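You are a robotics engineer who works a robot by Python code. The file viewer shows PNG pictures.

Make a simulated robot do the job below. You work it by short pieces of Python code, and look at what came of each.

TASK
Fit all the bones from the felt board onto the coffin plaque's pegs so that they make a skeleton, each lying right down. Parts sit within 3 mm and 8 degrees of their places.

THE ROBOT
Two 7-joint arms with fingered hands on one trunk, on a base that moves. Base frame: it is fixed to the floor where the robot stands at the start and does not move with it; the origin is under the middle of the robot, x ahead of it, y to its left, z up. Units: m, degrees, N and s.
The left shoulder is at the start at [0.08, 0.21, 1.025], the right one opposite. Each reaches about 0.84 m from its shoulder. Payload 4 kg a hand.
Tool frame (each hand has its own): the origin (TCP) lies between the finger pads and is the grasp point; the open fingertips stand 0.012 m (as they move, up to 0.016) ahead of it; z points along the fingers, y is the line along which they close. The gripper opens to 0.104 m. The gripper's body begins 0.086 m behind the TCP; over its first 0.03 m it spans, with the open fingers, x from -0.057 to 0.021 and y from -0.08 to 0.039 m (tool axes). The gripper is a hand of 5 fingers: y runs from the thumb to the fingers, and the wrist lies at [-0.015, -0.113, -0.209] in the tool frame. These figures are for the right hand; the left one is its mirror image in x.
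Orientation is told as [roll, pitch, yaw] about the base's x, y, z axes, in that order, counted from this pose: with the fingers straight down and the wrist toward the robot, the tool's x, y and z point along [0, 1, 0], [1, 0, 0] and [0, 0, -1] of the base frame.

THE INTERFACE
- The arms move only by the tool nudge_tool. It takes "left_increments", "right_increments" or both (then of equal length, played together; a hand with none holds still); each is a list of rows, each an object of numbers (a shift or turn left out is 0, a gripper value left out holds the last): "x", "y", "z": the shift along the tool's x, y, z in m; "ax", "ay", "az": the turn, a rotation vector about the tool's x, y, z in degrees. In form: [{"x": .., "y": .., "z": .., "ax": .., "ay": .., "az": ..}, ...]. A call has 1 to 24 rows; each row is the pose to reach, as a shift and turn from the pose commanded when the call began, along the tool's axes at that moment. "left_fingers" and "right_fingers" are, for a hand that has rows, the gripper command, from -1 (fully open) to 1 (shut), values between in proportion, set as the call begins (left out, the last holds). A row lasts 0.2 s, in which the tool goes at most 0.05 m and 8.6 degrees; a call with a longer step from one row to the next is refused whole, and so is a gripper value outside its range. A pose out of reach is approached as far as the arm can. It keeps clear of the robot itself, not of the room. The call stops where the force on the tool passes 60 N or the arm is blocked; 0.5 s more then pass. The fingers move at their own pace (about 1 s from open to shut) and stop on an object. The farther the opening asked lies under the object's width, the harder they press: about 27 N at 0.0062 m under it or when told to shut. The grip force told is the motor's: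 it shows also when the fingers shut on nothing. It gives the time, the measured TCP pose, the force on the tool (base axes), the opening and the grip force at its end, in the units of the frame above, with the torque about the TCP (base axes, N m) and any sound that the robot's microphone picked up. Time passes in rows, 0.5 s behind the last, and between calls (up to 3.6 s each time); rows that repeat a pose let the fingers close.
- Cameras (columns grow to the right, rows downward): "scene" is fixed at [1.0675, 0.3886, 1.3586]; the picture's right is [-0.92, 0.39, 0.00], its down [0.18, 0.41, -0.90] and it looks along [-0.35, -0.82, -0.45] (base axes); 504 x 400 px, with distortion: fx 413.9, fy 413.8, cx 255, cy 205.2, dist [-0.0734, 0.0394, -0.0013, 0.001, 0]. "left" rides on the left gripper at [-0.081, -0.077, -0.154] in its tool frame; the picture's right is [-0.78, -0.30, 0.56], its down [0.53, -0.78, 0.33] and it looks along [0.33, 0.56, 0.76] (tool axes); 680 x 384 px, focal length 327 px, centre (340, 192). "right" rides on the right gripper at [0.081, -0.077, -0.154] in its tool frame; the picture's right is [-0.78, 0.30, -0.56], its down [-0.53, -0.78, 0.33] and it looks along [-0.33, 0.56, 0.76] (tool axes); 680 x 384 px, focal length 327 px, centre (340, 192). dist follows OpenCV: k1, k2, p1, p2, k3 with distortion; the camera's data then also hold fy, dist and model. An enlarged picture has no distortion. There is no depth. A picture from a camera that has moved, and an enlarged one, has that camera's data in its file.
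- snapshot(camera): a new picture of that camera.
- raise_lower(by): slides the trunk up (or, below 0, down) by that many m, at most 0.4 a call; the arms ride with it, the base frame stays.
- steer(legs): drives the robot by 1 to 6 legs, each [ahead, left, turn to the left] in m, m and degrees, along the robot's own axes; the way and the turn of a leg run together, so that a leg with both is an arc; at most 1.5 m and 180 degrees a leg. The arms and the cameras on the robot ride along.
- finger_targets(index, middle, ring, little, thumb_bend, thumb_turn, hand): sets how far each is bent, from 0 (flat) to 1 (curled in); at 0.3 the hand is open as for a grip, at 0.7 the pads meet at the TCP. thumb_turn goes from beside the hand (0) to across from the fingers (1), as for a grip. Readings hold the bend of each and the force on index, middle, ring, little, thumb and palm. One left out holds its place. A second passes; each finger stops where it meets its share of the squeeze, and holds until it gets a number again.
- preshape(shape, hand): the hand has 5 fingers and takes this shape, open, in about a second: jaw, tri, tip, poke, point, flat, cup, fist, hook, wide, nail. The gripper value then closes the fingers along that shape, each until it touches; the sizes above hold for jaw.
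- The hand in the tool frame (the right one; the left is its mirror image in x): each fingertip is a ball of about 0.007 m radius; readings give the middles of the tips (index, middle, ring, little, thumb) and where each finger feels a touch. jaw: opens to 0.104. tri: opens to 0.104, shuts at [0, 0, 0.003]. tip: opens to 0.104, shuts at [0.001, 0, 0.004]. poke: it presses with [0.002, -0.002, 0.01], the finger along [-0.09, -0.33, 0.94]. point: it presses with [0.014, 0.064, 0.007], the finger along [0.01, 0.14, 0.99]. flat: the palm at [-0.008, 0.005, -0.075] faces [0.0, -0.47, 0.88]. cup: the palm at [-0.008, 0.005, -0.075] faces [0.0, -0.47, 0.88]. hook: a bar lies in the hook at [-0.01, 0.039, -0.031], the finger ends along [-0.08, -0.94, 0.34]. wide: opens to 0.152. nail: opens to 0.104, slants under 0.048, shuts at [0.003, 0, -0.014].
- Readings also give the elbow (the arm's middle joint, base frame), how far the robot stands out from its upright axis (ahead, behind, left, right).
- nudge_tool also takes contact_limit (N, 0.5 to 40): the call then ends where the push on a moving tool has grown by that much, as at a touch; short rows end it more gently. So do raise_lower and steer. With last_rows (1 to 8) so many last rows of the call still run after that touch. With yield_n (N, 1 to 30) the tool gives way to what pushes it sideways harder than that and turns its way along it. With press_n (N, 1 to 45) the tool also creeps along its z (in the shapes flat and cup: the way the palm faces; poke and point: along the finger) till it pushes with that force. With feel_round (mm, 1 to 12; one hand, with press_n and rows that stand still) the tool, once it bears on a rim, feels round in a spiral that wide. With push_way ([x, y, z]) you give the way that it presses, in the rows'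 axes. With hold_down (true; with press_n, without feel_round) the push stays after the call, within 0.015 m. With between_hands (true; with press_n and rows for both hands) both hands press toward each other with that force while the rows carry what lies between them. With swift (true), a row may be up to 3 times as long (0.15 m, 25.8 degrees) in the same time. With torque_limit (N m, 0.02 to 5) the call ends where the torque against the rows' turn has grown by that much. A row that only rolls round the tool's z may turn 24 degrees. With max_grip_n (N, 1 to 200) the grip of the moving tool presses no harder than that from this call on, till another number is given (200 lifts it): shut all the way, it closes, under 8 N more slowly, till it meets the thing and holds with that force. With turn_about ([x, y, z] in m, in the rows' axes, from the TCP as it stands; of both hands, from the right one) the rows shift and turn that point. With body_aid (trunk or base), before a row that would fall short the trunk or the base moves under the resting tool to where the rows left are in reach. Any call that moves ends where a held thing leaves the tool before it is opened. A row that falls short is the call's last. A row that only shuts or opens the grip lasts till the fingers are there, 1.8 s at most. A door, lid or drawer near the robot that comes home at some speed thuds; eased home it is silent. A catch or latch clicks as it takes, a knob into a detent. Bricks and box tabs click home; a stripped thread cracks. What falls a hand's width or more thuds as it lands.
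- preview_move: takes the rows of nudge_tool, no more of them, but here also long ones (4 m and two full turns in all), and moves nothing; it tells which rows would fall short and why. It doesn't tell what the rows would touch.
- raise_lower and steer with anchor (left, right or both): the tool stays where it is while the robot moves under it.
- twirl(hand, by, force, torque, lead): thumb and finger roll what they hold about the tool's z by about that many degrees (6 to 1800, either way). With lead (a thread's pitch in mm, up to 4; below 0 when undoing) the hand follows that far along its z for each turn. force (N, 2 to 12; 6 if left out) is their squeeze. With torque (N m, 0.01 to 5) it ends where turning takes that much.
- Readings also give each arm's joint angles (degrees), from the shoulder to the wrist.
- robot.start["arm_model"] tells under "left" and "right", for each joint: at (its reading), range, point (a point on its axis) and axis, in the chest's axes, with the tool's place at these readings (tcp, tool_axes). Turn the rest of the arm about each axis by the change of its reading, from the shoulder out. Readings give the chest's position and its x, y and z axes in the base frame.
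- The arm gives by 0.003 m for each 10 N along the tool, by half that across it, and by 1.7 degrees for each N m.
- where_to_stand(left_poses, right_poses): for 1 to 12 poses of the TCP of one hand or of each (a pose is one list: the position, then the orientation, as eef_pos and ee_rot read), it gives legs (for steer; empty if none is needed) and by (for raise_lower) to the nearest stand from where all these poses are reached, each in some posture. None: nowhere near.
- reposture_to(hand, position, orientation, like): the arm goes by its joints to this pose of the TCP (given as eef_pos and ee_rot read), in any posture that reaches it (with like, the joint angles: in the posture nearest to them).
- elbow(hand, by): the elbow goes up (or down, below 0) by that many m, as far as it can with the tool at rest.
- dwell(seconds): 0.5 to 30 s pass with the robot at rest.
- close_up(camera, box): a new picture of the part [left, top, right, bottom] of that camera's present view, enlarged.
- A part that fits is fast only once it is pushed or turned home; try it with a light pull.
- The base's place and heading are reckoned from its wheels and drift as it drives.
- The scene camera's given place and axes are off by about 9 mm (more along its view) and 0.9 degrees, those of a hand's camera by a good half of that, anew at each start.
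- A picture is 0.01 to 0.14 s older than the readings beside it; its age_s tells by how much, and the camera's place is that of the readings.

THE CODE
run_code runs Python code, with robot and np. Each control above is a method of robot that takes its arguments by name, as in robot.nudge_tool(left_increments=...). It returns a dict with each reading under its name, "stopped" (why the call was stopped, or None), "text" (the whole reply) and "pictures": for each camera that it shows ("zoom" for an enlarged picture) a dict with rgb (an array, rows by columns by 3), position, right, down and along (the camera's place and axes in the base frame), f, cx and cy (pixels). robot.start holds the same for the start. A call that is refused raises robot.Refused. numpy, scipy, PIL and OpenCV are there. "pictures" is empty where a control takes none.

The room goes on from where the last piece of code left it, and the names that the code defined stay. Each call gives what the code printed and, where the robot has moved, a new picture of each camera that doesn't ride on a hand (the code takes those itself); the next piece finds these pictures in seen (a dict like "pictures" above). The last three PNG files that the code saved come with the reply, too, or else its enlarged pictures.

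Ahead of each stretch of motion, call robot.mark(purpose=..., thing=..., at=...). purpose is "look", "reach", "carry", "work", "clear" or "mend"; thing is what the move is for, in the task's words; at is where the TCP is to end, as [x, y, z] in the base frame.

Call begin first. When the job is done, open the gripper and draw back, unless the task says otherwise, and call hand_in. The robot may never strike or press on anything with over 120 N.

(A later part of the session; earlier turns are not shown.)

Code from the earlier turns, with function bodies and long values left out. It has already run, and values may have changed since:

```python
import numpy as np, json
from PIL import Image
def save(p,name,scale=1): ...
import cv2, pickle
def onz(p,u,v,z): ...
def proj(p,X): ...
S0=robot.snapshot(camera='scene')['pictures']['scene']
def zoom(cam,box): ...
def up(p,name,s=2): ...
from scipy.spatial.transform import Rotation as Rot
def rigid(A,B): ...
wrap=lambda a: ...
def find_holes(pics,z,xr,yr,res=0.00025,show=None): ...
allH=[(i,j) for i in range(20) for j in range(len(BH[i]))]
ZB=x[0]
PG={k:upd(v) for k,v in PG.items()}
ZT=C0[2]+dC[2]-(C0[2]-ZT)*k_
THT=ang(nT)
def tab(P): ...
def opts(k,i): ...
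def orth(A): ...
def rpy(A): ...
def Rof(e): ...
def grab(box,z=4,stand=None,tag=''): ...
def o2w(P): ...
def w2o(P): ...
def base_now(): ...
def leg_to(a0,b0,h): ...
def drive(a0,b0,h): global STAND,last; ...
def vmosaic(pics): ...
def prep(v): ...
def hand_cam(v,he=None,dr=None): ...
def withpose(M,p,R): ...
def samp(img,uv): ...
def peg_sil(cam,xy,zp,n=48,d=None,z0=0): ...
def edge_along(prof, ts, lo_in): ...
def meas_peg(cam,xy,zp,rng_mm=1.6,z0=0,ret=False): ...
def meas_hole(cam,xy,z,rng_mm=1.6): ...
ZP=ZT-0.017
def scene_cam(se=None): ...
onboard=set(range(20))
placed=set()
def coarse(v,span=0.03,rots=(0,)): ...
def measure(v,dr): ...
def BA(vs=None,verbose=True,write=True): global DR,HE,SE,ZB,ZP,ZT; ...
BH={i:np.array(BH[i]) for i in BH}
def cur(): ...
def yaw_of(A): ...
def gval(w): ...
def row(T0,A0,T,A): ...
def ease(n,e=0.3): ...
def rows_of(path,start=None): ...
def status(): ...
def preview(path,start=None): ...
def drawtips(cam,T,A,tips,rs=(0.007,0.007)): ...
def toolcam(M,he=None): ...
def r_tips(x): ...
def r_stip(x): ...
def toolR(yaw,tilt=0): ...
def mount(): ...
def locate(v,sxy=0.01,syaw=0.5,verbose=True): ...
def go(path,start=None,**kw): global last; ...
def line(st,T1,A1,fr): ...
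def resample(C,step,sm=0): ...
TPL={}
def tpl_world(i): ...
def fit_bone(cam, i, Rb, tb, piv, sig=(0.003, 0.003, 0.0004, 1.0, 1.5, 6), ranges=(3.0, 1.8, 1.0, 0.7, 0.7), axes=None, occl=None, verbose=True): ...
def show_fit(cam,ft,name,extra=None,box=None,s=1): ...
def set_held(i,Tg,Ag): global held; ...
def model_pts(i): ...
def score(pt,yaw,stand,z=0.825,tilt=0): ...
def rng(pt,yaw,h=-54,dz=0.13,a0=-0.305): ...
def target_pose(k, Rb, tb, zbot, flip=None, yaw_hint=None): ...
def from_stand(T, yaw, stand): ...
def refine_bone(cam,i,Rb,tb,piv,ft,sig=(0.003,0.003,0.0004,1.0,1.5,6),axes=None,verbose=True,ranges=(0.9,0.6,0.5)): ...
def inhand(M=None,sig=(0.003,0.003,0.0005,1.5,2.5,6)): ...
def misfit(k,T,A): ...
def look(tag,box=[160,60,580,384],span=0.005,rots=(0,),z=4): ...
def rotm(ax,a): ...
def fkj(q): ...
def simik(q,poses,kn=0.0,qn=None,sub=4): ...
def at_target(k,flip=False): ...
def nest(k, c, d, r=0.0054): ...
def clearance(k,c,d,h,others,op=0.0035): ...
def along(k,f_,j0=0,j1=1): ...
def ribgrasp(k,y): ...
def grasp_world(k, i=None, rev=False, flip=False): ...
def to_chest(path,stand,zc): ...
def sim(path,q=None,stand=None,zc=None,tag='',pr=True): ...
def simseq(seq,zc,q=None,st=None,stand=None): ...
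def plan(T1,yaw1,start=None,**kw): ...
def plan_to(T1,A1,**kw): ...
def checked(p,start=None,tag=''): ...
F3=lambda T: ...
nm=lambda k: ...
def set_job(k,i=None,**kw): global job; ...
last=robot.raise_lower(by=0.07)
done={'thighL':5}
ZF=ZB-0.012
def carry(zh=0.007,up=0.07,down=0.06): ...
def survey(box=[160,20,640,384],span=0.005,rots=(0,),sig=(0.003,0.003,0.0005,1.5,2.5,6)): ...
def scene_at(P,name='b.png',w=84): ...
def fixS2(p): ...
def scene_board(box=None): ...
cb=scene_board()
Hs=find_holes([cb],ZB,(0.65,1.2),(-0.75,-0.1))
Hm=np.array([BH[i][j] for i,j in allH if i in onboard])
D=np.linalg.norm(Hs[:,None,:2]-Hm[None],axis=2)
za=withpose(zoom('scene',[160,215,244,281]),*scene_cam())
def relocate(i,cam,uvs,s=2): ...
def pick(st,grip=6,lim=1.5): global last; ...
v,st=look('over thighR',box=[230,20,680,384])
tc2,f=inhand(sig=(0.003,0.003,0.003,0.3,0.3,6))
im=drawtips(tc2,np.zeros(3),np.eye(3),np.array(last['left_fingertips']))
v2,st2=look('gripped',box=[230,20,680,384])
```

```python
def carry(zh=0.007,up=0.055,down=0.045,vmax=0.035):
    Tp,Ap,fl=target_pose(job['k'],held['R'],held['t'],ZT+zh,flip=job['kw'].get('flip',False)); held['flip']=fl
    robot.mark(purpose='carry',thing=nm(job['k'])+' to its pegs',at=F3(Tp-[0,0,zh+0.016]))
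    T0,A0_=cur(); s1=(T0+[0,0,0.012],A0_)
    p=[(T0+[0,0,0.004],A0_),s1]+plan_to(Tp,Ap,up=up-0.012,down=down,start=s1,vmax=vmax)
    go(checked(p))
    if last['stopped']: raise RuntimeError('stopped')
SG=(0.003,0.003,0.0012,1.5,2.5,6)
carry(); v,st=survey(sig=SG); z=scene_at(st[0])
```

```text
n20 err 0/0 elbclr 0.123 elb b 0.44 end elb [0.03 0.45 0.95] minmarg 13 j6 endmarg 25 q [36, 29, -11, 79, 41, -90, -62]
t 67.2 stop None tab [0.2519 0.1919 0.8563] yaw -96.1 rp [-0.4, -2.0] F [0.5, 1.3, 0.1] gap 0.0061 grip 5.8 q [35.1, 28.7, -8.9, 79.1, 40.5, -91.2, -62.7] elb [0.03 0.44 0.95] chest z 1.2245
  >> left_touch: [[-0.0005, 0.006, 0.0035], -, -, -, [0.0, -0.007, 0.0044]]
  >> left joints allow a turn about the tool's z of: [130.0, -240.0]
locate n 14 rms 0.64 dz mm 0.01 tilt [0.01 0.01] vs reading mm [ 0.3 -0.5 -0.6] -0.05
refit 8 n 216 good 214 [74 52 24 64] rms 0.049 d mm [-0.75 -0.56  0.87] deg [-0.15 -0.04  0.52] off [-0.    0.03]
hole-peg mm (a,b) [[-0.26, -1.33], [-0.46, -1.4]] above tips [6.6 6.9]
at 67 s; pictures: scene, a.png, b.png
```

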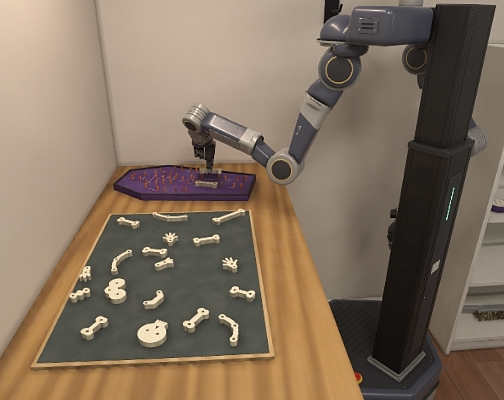

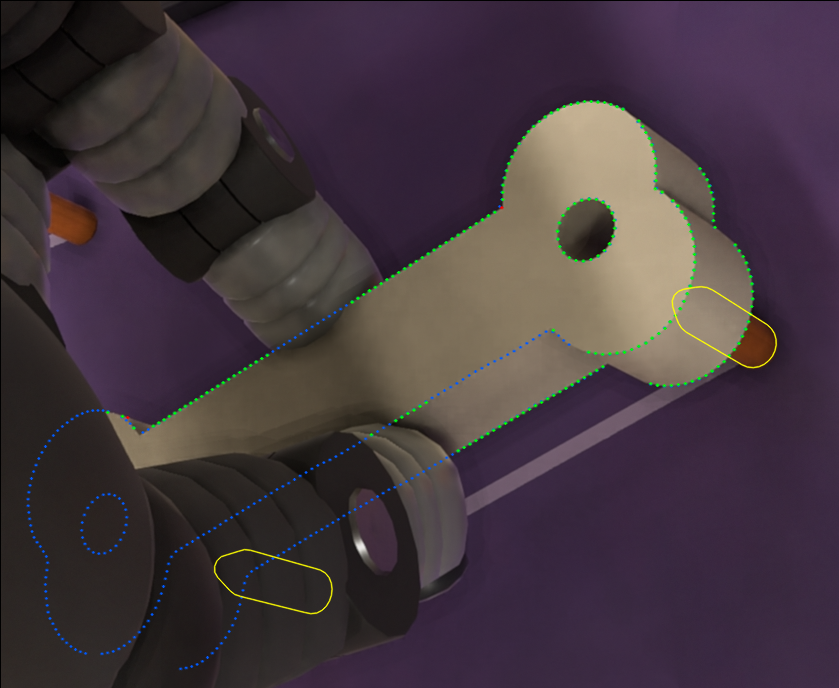

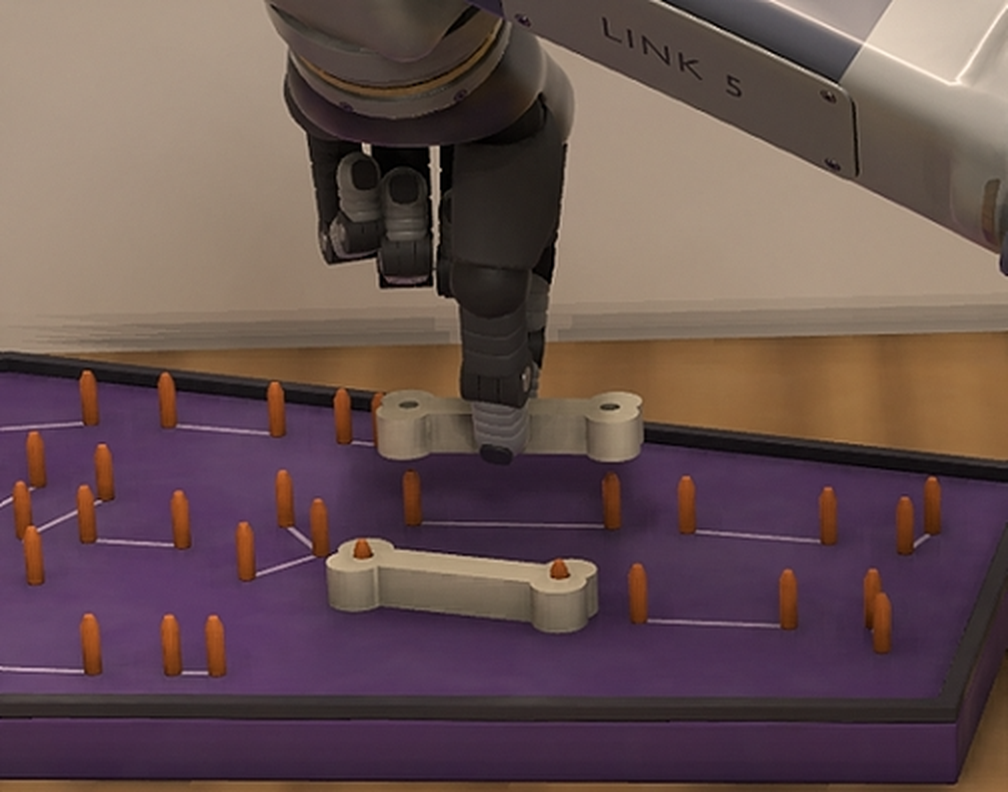

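```python
def insert(st,h=0.001,lim=4):
    Tp,Ap,_=target_pose(job['k'],held['R'],held['t'],ZP+h,flip=held['flip']); D=st[0][2]-Tp[2]; gap=D-(ZT-ZP-h)
    d=[max(0.0005,gap-0.0035),max(0.001,gap-0.001),gap+0.003]; n=max(1,int(np.ceil((D-d[-1])/0.0048))); d+=list(d[-1]+(D-d[-1])*np.arange(1,n+1)/n)
    go(line(st,Tp,Ap,[(1,x_/D) for x_ in d]),start=st,contact_limit=lim)
    tc,f=inhand(sig=SG); short=cur()[0][2]-Tp[2]; print('short mm',round(short*1000,1))
    if last['stopped'] and short>0.003: show_fit(tc,f,'a.png'); scene_at(cur()[0]); raise RuntimeError('insert stopped')
    if np.abs(np.degrees(f['x'][3:5])).max()>5: show_fit(tc,f,'a.png'); scene_at(cur()[0]); raise RuntimeError('tilted')
    return tc,f
def release_go(k,i=None,tight=None,stand=None,zh=0.04,opening=None,**kw):
    global last
    pj=job; placed.add(pj['k']); done[pj['k']]=pj['i']; T0,A0_=cur()
    set_job(k,i,**kw); op=opening or job['w']+0.014
    T1,y1=np.r_[job['pk'],ZF+zh],job['py']
    if stand: T1,y1=from_stand(np.r_[job['pk'],ZF+0.065],y1,stand)
    zc=max(T0[2]+0.012,ZT+0.016); s1=(np.r_[T0[:2],zc],A0_); ups=[(T0,A0_),(T0,A0_),(T0+[0,0,0.005],A0_),s1]
    p=plan(T1,y1,up=0.04,down=0.045 if not stand else 0.01,start=s1); checked(ups+p)
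    robot.mark(purpose='clear',thing=nm(pj['k']),at=F3(s1[0]))
    if tight is None and not(pj['w']+0.006<=op<=pj['w']+0.03): tight=0.008
    if tight is not None:
        go(ups,left_fingers=gval(pj['w']+tight))
        if last['stopped']: raise RuntimeError('stopped')
        robot.mark(purpose='reach',thing=nm(k),at=F3(np.r_[job['pk'],ZF+0.012])); go(plan(T1,y1,up=0.04,down=0.045 if not stand else 0.01),left_fingers=gval(op))
    else:
        robot.mark(purpose='reach',thing=nm(k),at=F3(np.r_[job['pk'],ZF+0.012])); go(ups+p,left_fingers=gval(op))
    if last['stopped']: raise RuntimeError('stopped')
def hover_look(**kw):
    v,st=look('over '+job['k'],box=[230,10,680,384],**kw); print('to go (tool mm)',np.round(st[1].T@(np.r_[job['pk'],ZF+0.0122]-st[0])*1000,1)); return v,st
tc,f=insert(st); show_fit(tc,f,'c.png')
release_go('handL'); v,st=hover_look(); z=scene_at(np.r_[PG['thighR'].mean(0),ZT]); save(v['full'],'a.png',1.5)
```

```text
t 68.7 stop stopped in row 5 (left hand): the force on the tool changed by as much as was asked; the commanded pose now lies on the row's line, as far along as the tool got tab [0.2531 0.1947 0.8466] yaw -96.0 rp [0.1, -1.9] F [0.0, -0.5, 0.1] gap 0.0062 grip 6.2 q [35.4, 27.8, -8.8, 78.7, 40.2, -90.1, -64.1] elb [0.03 0.44 0.95] chest z 1.2245
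  >> left_touch: [[-0.0011, 0.0057, 0.0049], -, -, -, [0.0, -0.0072, 0.0033]]
  >> left joints allow a turn about the tool's z of: [130.0, -240.0]
  >> stopped in row 5 (left hand): the force on the tool changed by as much as was asked; the commanded pose now lies on the row's line, as far along as the tool got
refit 8 n 208 good 203 [77 60 24 42] rms 0.05 d mm [-0.63 -0.72  0.31] deg [-3.76 -0.2   0.76] off [0.02 0.02]
short mm 13.6
Traceback (most recent call last):
  File "code49", line 29, in <module>
    tc,f=insert(st); show_fit(tc,f,'c.png')
         ~~~~~~^^^^
  File "code49", line 7, in insert
    if last['stopped'] and short>0.003: show_fit(tc,f,'a.png'); scene_at(cur()[0]); raise RuntimeError('insert stopped')
                                                                                    ^^^^^^^^^^^^^^^^^^^^^^^^^^^^^^^^^^^^
RuntimeError: insert stopped
at 69 s; pictures: scene, a.png, b.png
```

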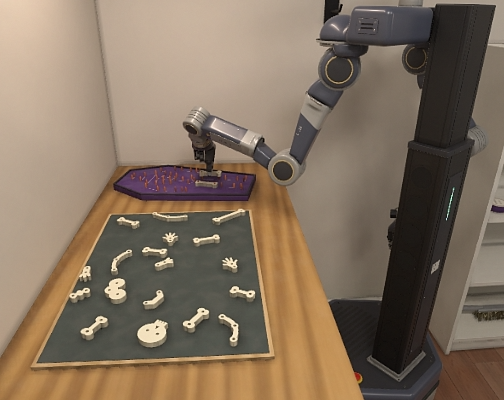

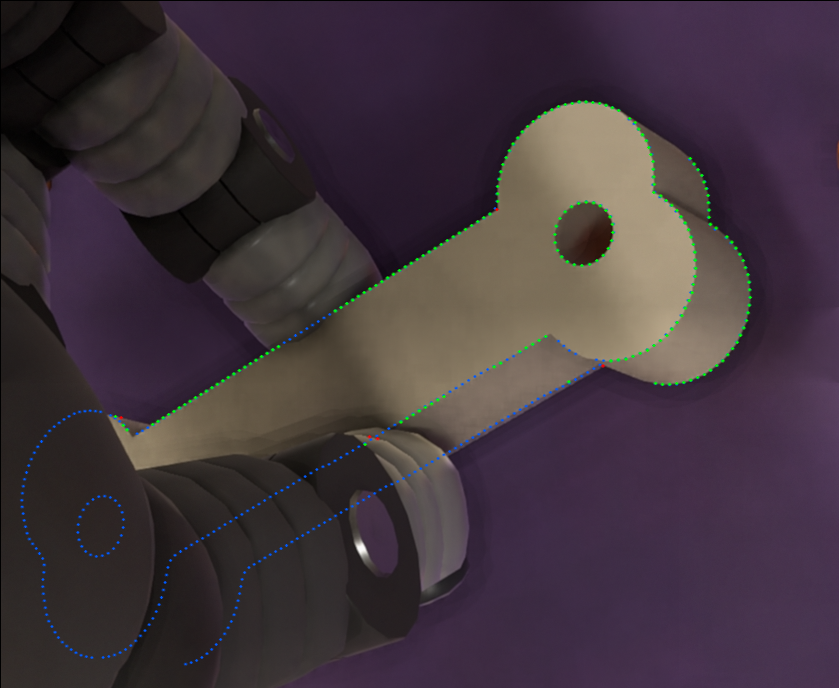

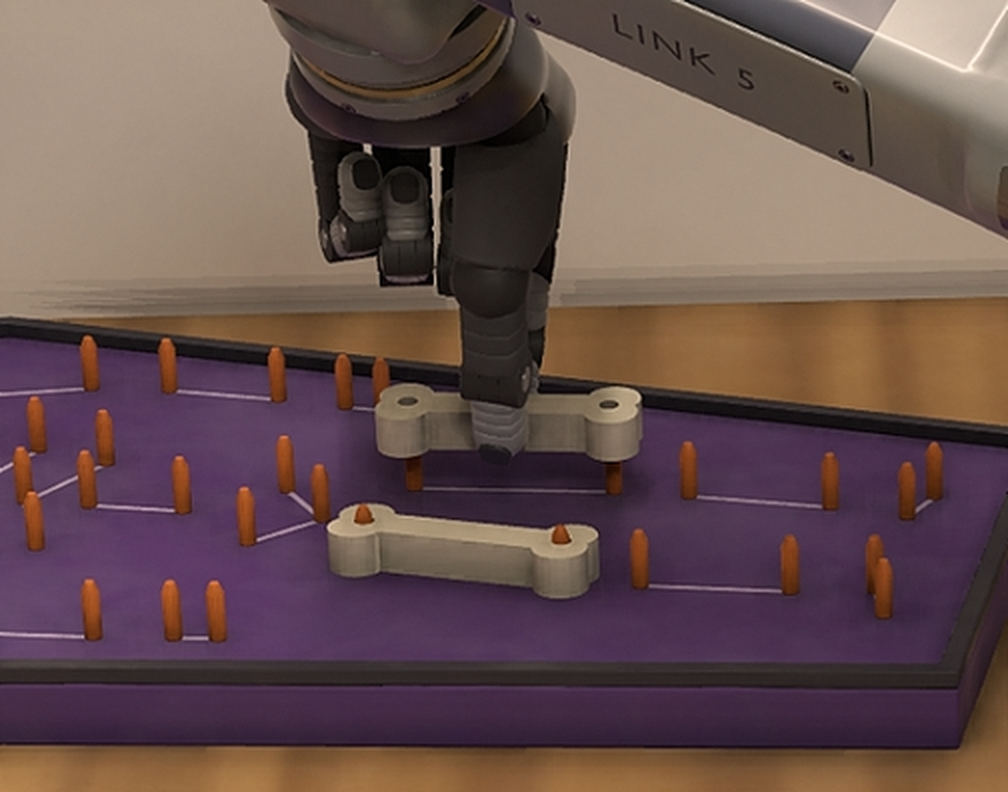

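```python
v_prev,st_prev=v,st
v,st=survey(sig=(0.003,0.003,0.0012,4,2.5,6)); print('moved',np.round((tab(st[0])-tab(st_prev[0]))*1000,2),round((st[0][2]-st_prev[0][2])*1000,2),np.round(Rot.from_matrix(st_prev[1].T@st[1]).as_rotvec(degrees=True),2))
def scene_check(st):
    H=np.c_[TPL[held['i']]['H'],np.zeros(len(TPL[held['i']]['H']))]
    Rb=st[1]@held['R']; tb=st[1]@held['t']+st[0]; c=proj(fixS2(S0),tb)
    zs=withpose(zoom('scene',[c[0]-41,c[1]-32,c[0]+41,c[1]+32]),*scene_cam()); im=cv2.resize(zs['rgb'],None,fx=4,fy=4,interpolation=cv2.INTER_CUBIC)
    P,N,ish=model_pts(held['i'])
    for z_,col in((0,(0,255,0)),(-0.012,(0,200,255))):
        for q in (proj(zs,np.c_[P,np.full(len(P),z_)]@Rb.T+tb)+.5)*4-.5: cv2.circle(im,(int(q[0]*16),int(q[1]*16)),12,col,-1,cv2.LINE_AA,4)
    for q in PG[job['k']]: cv2.polylines(im,[np.int32(((peg_sil(zs,q,ZP)[0]+.5)*4-.5)*16)],True,(255,255,0),1,cv2.LINE_AA,4)
    c=(proj(zs,tb)*4).astype(int); Image.fromarray(im[max(0,c[1]-250):c[1]+300,max(0,c[0]-450):c[0]+450]).save('b.png')
scene_check(st)
```

```text
locate n 15 rms 0.65 dz mm 0.04 tilt [0.05 0.03] vs reading mm [ 0.  -0.5 -0. ] -0.16
refit 8 n 214 good 206 [77 63 24 42] rms 0.047 d mm [-0.68 -0.73  0.26] deg [-4.12 -0.29  0.82] off [0.   0.03]
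hole-peg mm (a,b) [[0.68, 0.89], [0.51, 1.14]] above tips [-1.9 -1.7]
moved [0.87 2.78] -9.17 [-0.03  0.4   0.01]
at 69 s; pictures: a.png, b.png
```

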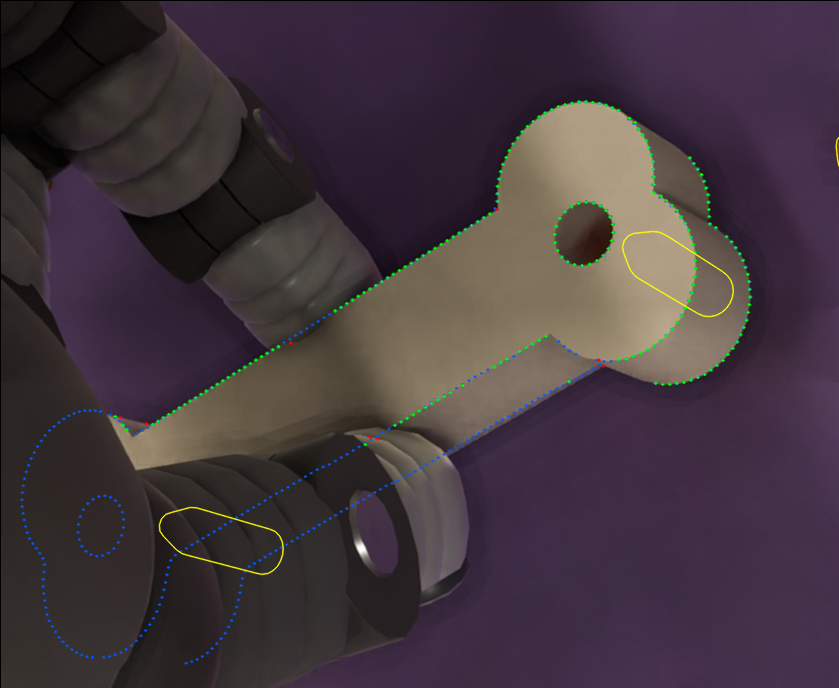

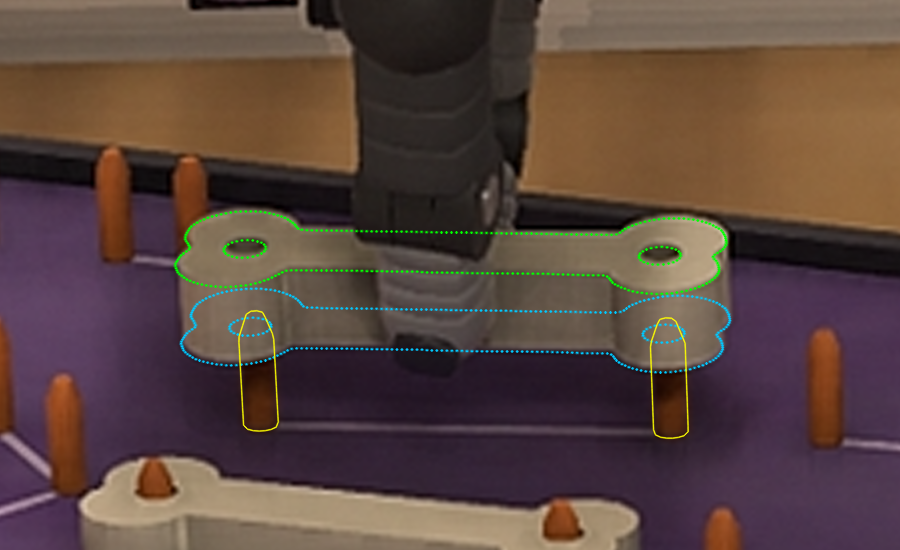

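```python
LOG=[]
def step_to(st,zbot,n=3,lim=4,lat=1.0):
    Tp,Ap,_=target_pose(job['k'],held['R'],held['t'],zbot,flip=held['flip']); q0=last['left_joint angles']
    go(line(st,Tp,Ap,[(min(1,(j+1)/max(1,n-1)*1.0)*lat,((j+1)/n)**1.5) for j in range(n)]),start=st,contact_limit=lim)
    v,s2=survey(sig=(0.003,0.003,0.0012,4,3,6))
    print('err mm',np.round(np.r_[tab(s2[0])-tab(Tp),s2[0][2]-Tp[2]]*1000,2),'deg',np.round(Rot.from_matrix(Ap.T@s2[1]).as_rotvec(degrees=True),2))
    LOG.append((st,(Tp,Ap),s2,q0,last['left_joint angles'])); return v,s2
v,st=step_to(st,ZT-0.005,n=4)
```

```text
t 69.7 stop None tab [0.2526 0.1921 0.8439] yaw -96.1 rp [0.2, 1.8] F [-0.3, -0.4, 0.2] gap 0.0062 grip 6.0 q [34.2, 28.9, -10.3, 78.0, 37.0, -90.4, -61.9] elb [0.04 0.44 0.96] chest z 1.2245
  >> left_touch: [[-0.0011, 0.0067, 0.0038], -, -, -, [0.0, -0.0063, 0.0041]]
  >> left joints allow a turn about the tool's z of: [130.0, -230.0]
locate n 13 rms 0.63 dz mm -1.03 tilt [0.03 0.03] vs reading mm [ 0.3 -0.3  0. ] -0.03
refit 8 n 227 good 222 [78 55 24 65] rms 0.05 d mm [-0.67 -0.75  0.26] deg [-3.93 -0.23  0.75] off [0.02 0.02]
hole-peg mm (a,b) [[0.59, -0.55], [0.41, -0.41]] above tips [-4.4 -4.5]
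err mm [ 0.47 -0.46  0.59] deg [-0.31  0.06  0.2 ]
at 70 s; pictures: scene, a.png
```

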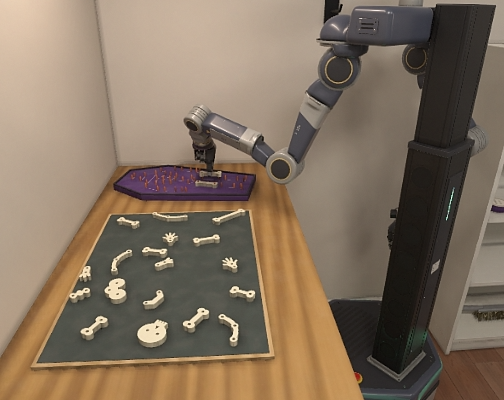

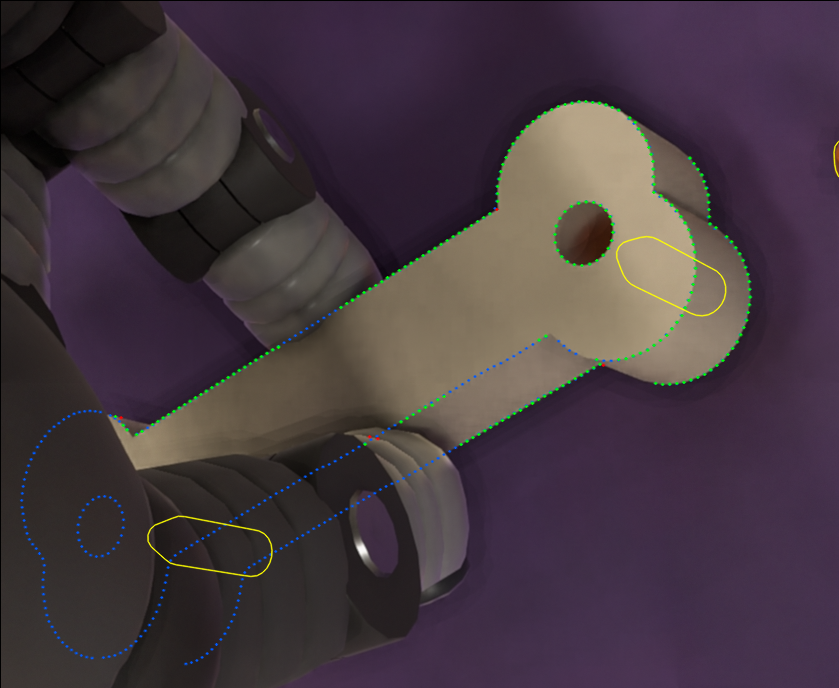

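```python
v,st=step_to(st,ZP+0.0012,n=4); z=scene_at(st[0])
```

```text
t 70.9 stop None tab [0.2513 0.1919 0.8312] yaw -96.1 rp [0.3, 2.4] F [-0.5, -1.0, 1.5] gap 0.0076 grip 5.9 q [34.1, 28.2, -10.5, 76.8, 36.5, -89.0, -62.8] elb [0.03 0.44 0.95] chest z 1.2246
  >> left_touch: [[-0.0007, 0.0055, 0.0041], -, -, -, [-0.0013, -0.0069, 0.0033]]
  >> left joints allow a turn about the tool's z of: [120.0, -230.0]
locate n 12 rms 0.64 dz mm -1.09 tilt [0.05 0.07] vs reading mm [1.5 0.4 0.7] -0.02
refit 8 n 234 good 231 [81 70 19 61] rms 0.054 d mm [-0.71 -0.46 -0.08] deg [-3.2   2.17  0.63] off [0.02 0.02]
hole-peg mm (a,b) [[0.45, 0.17], [0.32, 0.22]] above tips [-14.8 -17.3]
err mm [ 0.07  0.34 -0.58] deg [0.4  0.14 0.11]
at 71 s; pictures: scene, a.png, b.png
```

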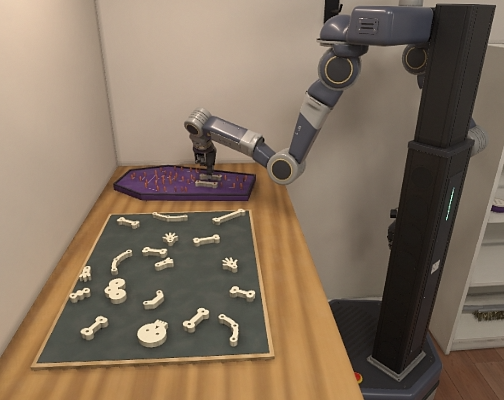

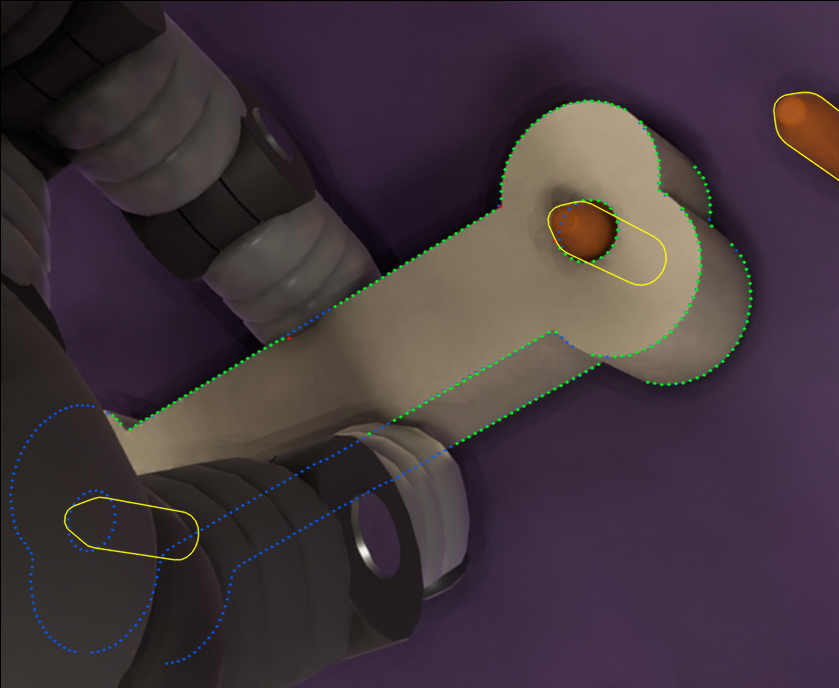

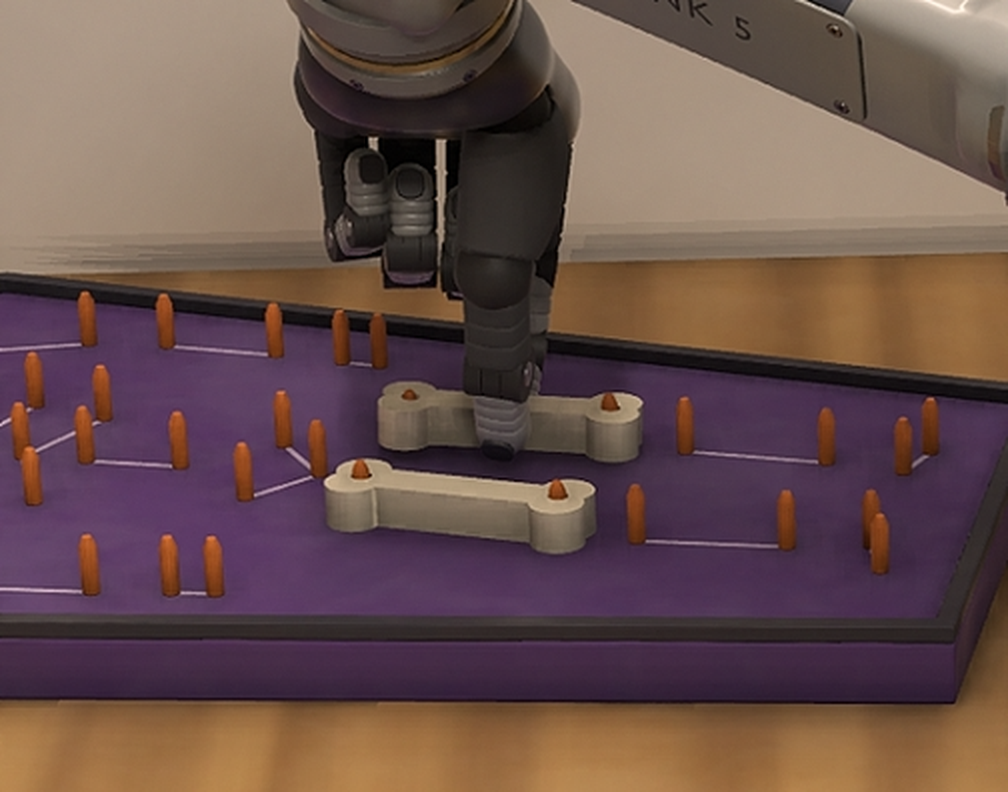

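```python
release_go('handL'); v,st=hover_look(); z=scene_at(np.r_[PG['thighR'].mean(0),ZT]); save(v['full'],'a.png',1.5)
```

```text
job handL 1 pick [0.192 0.731] 28 place [0.34  0.293] -97 w 13.9
               n22 err 0/0 elbclr 0.124 elb b 0.44 end elb [-0.08  0.47  0.92] minmarg 17 j6 endmarg 31 q [76, 4, 29, 109, 14, -76, -24]
t 77.4 stop None tab [0.1912 0.7318 0.8478] yaw 28.1 rp [-0.1, -1.6] F [0.3, 0.6, 0.2] gap 0.0279 grip 0.0 q [74.1, 4.4, 32.4, 108.0, 14.1, -76.6, -24.8] elb [-0.08  0.47  0.92] chest z 1.2252
  >> left joints allow a turn about the tool's z of: [80.0, -220.0]
locate n 7 rms 0.4 dz mm 0.52 tilt [ 0.01 -0.11] vs reading mm [-0.  -0.7  0.1] -0.08
to go (tool mm) [-0.5 -0.3 26.1]
at 77 s; pictures: scene, b.png, a.png
```

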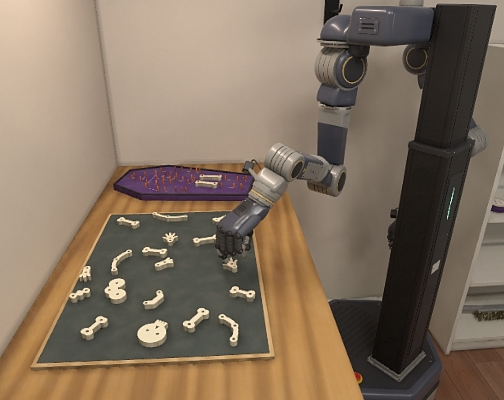

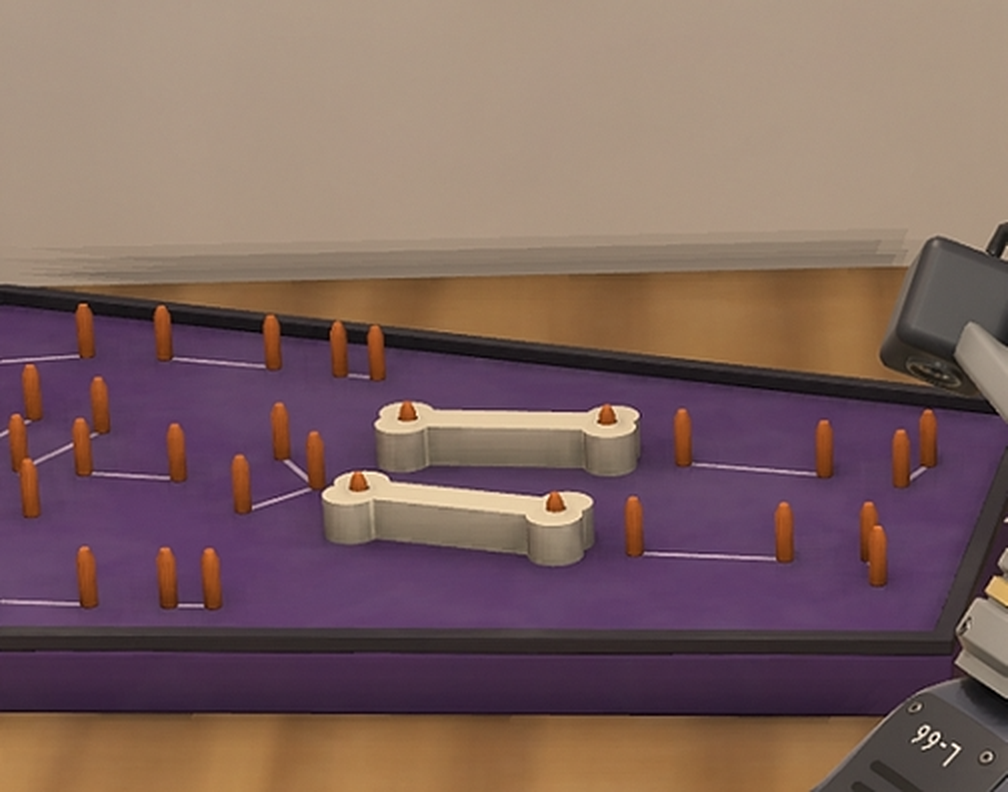

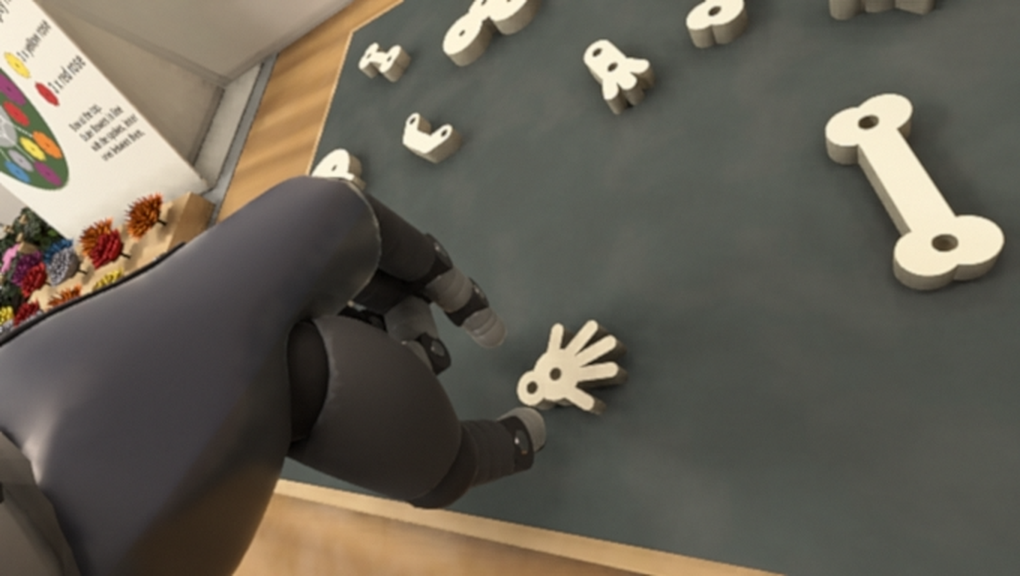

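```python
def carry(zh=0.004,up=0.055,down=0.035,vmax=0.04,stand=None):
    Tp,Ap,fl=target_pose(job['k'],held['R'],held['t'],ZT+zh,flip=job['kw'].get('flip',False)); held['flip']=fl
    robot.mark(purpose='carry',thing=nm(job['k'])+' to its pegs',at=F3(Tp-[0,0,zh+0.016]))
    T0,A0_=cur(); s1=(T0+[0,0,0.012],A0_)
    p=[(T0+[0,0,0.004],A0_),s1]+plan_to(Tp+[0,0,0.008],Ap,up=up-0.012,down=down,start=s1,vmax=vmax)+[(Tp+[0,0,0.003],Ap),(Tp,Ap)]
    go(checked(p))
    if last['stopped']: raise RuntimeError('stopped')
_inhand=inhand
def inhand(M=None,sig=SG): return _inhand(M,sig)
tc,f=pick(st); Image.open('a.png').save('c.png')
carry(); v,st=survey(sig=SG); scene_check(st)
```

```text
t 79.4 stop stopped in row 6 (left hand): the force on the tool changed by as much as was asked; the commanded pose now lies on the row's line, as far along as the tool got tab [0.1913 0.7303 0.8219] yaw 28.1 rp [-0.3, -2.3] F [0.4, 0.5, 0.9] gap 0.0277 grip 0.0 q [73.2, 1.5, 32.1, 104.9, 15.3, -70.3, -24.8] elb [-0.09  0.46  0.92] chest z 1.2252
  >> left_touch: [-, -, -, -, [-0.0038, -0.025, 0.0121]]
  >> left joints allow a turn about the tool's z of: [90.0, -220.0]
  >> stopped in row 6 (left hand): the force on the tool changed by as much as was asked; the commanded pose now lies on the row's line, as far along as the tool got
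[0.0, 0.0, 0.0, 0.0, 0.8, 0.1]
t 80.7 stop None tab [0.1914 0.7304 0.8216] yaw 28.1 rp [-0.3, -2.3] F [0.2, -0.7, -0.1] gap 0.0096 grip 5.3 q [73.2, 1.4, 32.1, 104.9, 15.3, -70.2, -24.8] elb [-0.09  0.46  0.92] chest z 1.2252
  >> left_mean force: [-0.4, 0.0, 0.91]
  >> left_touch: [[-0.0005, 0.005, 0.0043], -, -, -, [-0.0011, -0.0075, 0.003]]
  >> right_mean force: [-0.05, -0.35, -0.05]
  >> left joints allow a turn about the tool's z of: [90.0, -220.0]
refit 1 n 339 good 335 [132 130  48  25] rms 0.063 d mm [-2.07 -2.05 -0.07] deg [-1.5   0.46  1.64] off [0.   0.04]
               n22 err 0/0 elbclr 0.124 elb b 0.45 end elb [0.08 0.45 0.98] minmarg 13 j6 endmarg 18 q [44, 39, 0, 63, 38, -97, -79]
t 86.3 stop None tab [0.3401 0.2913 0.8518] yaw -95.1 rp [-0.8, -0.2] F [-0.1, -0.5, 0.2] gap 0.0078 grip 6.4 q [43.4, 39.1, 1.3, 62.7, 36.8, -97.9, -79.6] elb [0.08 0.45 0.98] chest z 1.2242
  >> left_touch: [[-0.0013, 0.0052, 0.0042], -, -, -, [-0.0012, -0.0068, 0.0036]]
  >> left joints allow a turn about the tool's z of: [70.0, -230.0]
locate n 12 rms 0.37 dz mm -0.59 tilt [-0.1  -0.01] vs reading mm [ 0.6 -0.9 -0.4] -0.02
refit 1 n 346 good 341 [111 118  48  64] rms 0.067 d mm [-2.14 -1.18  0.03] deg [-1.1   1.54  0.82] off [-0.01  0.04]
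hole-peg mm (a,b) [[-1.0, -0.96], [-1.13, -1.12]] above tips [3.3 3.2]
at 86 s; pictures: scene, c.png, a.png, b.png
```

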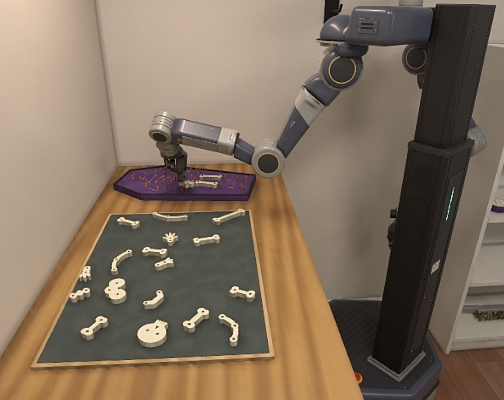

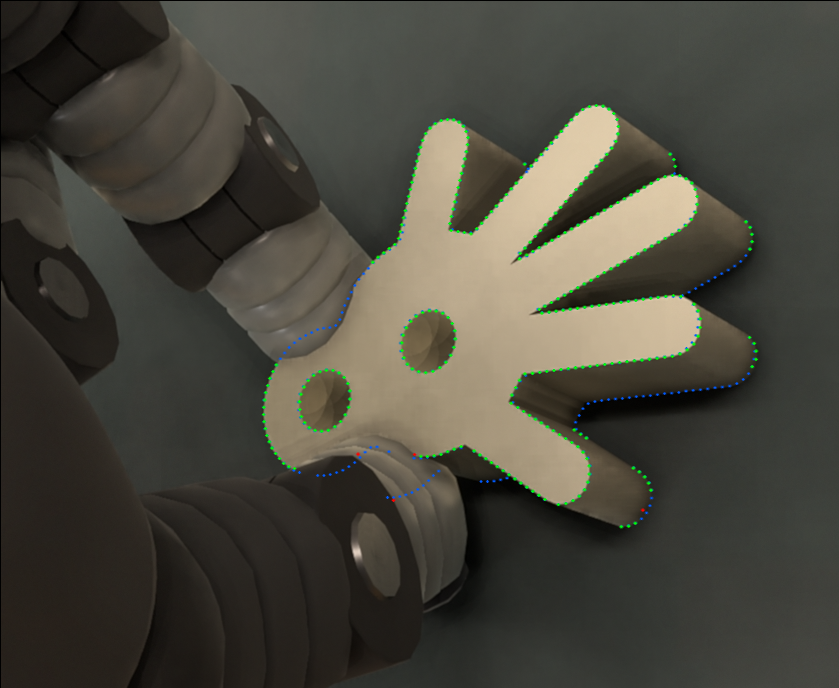

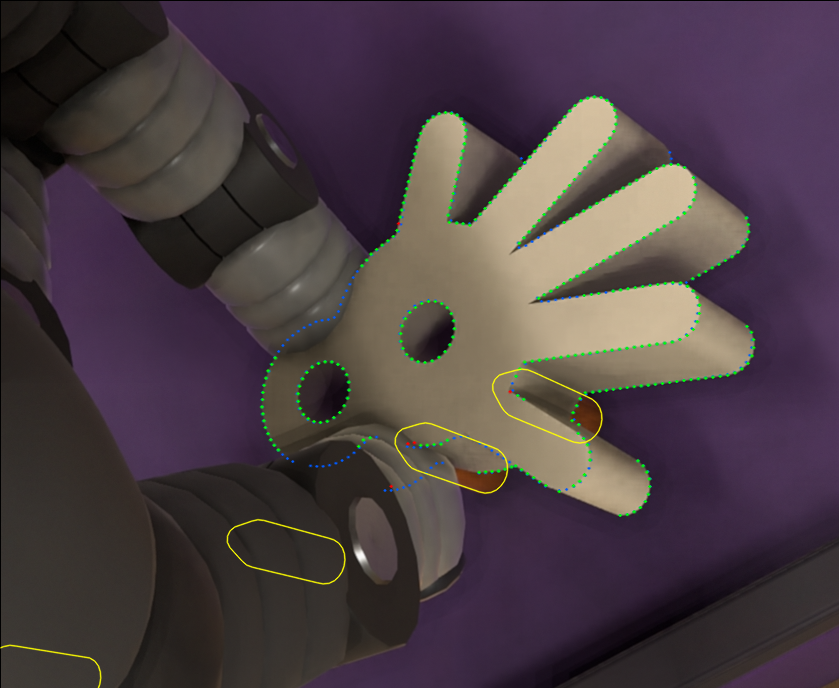

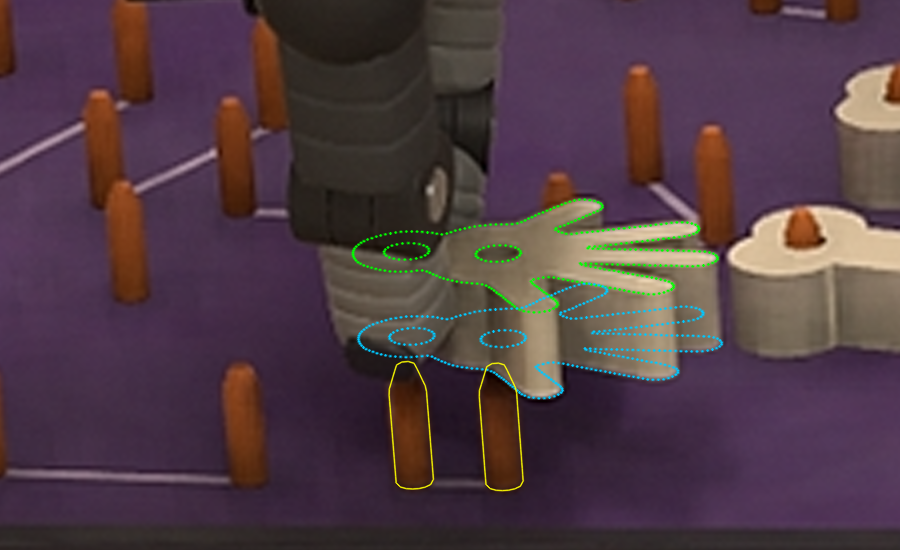

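```python
def step_to(st,zbot,fr,lim=4,gain=1.0):
    Tp,Ap,_=target_pose(job['k'],held['R'],held['t'],zbot,flip=held['flip']); q0=last['left_joint angles']
    go(line(st,Tp,Ap,[(a_*gain,b_) for a_,b_ in fr]),start=st,contact_limit=lim)
    v,s2=survey(sig=(0.003,0.003,0.0012,4,3,6))
    print('err mm',np.round(np.r_[tab(s2[0])-tab(Tp),s2[0][2]-Tp[2]]*1000,2),'deg',np.round(Rot.from_matrix(Ap.T@s2[1]).as_rotvec(degrees=True),2))
    LOG.append((st,(Tp,Ap),s2,q0,last['left_joint angles'])); return v,s2
def hole_state(st):
    H=TPL[held['i']]['H']; H=H[::-1] if held['flip'] else H
    W=(np.c_[H,np.full(len(H),-0.012)]@held['R'].T+held['t'])@st[1].T+st[0]
    return np.linalg.norm(W[:,:2]-PG[job['k']],axis=1).max(),W[:,2]
def seat(st,h=0.0015):
    for it in range(3):
        e,z_=hole_state(st)
        if e<(0.0005 if it==0 else 0.001) and it>0 or (it==0 and e<0.0005): break
        if z_.max()<ZT-0.004: break
        v,st=step_to(st,min(z_.mean()-0.0005,ZT-0.0003) if e<0.003 else ZT+0.002,[(.7,.25),(1,.6),(1,1)])
        if last['stopped']: raise RuntimeError('stopped at tips')
    e,z_=hole_state(st); D=z_.mean()-ZP-h; top=z_.mean()-ZT
    d=[x_ for x_ in(top+0.0012,top+0.0035) if 0.0005<x_<D-0.001]; b0=d[-1] if d else 0; n=max(1,int(np.ceil((D-b0)/0.0045))); d+=list(b0+(D-b0)*np.arange(1,n+1)/n)
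    v,st=step_to(st,ZP+h,[(1,x_/D) for x_ in d],lim=5,gain=0.8)
    e,z_=hole_state(st)
    if z_.max()>ZP+h+0.003: scene_check(st); raise RuntimeError('not down')
    return v,st
v,st=seat(st); scene_check(st)
```

```text
t 87.3 stop None tab [0.3422 0.293  0.8465] yaw -95.9 rp [-1.3, -1.1] F [0.0, 0.1, -1.3] gap 0.0085 grip 6.4 q [43.8, 39.9, 1.6, 60.2, 37.5, -97.8, -81.3] elb [0.08 0.45 0.98] chest z 1.2242
  >> left_touch: [[-0.0013, 0.0064, 0.0038], -, -, -, [-0.0018, -0.0074, 0.0025]]
  >> left joints allow a turn about the tool's z of: [70.0, -230.0]
locate n 12 rms 0.3 dz mm -0.66 tilt [0.01 0.01] vs reading mm [ 0.4 -1.1  0.7] -0.05
refit 1 n 344 good 339 [114 115  48  62] rms 0.066 d mm [-2.55 -1.   -0.12] deg [-0.11  1.47 -1.64] off [-0.01  0.04]
hole-peg mm (a,b) [[0.55, 0.48], [0.4, -0.01]] above tips [-0.7 -0.8]
err mm [ 0.89  0.42 -0.61] deg [-0.2   0.14  0.06]
t 88.5 stop None tab [0.342  0.2917 0.8322] yaw -97.8 rp [-1.5, -1.5] F [0.2, -0.3, -0.5] gap 0.0079 grip 6.7 q [44.1, 39.9, 1.4, 57.1, 38.0, -96.6, -84.6] elb [0.08 0.45 0.98] chest z 1.2242
  >> left_touch: [[-0.0018, 0.0061, 0.0041], -, -, -, [-0.0014, -0.0076, 0.0034]]
  >> left joints allow a turn about the tool's z of: [60.0, -230.0]
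locate n 11 rms 0.43 dz mm -0.01 tilt [-0.01 -0.05] vs reading mm [ 0.4  0.1 -0.1] -0.0
refit 1 n 343 good 337 [113 122  40  62] rms 0.068 d mm [-2.46 -1.1  -0.05] deg [-0.6   1.69 -1.17] off [-0.01  0.03]
hole-peg mm (a,b) [[0.05, 0.25], [-0.06, 0.24]] above tips [-15.9 -15.9]
err mm [-0.1   0.2  -0.31] deg [ 0.32 -0.12 -0.55]
at 89 s; pictures: scene, a.png, b.png
```

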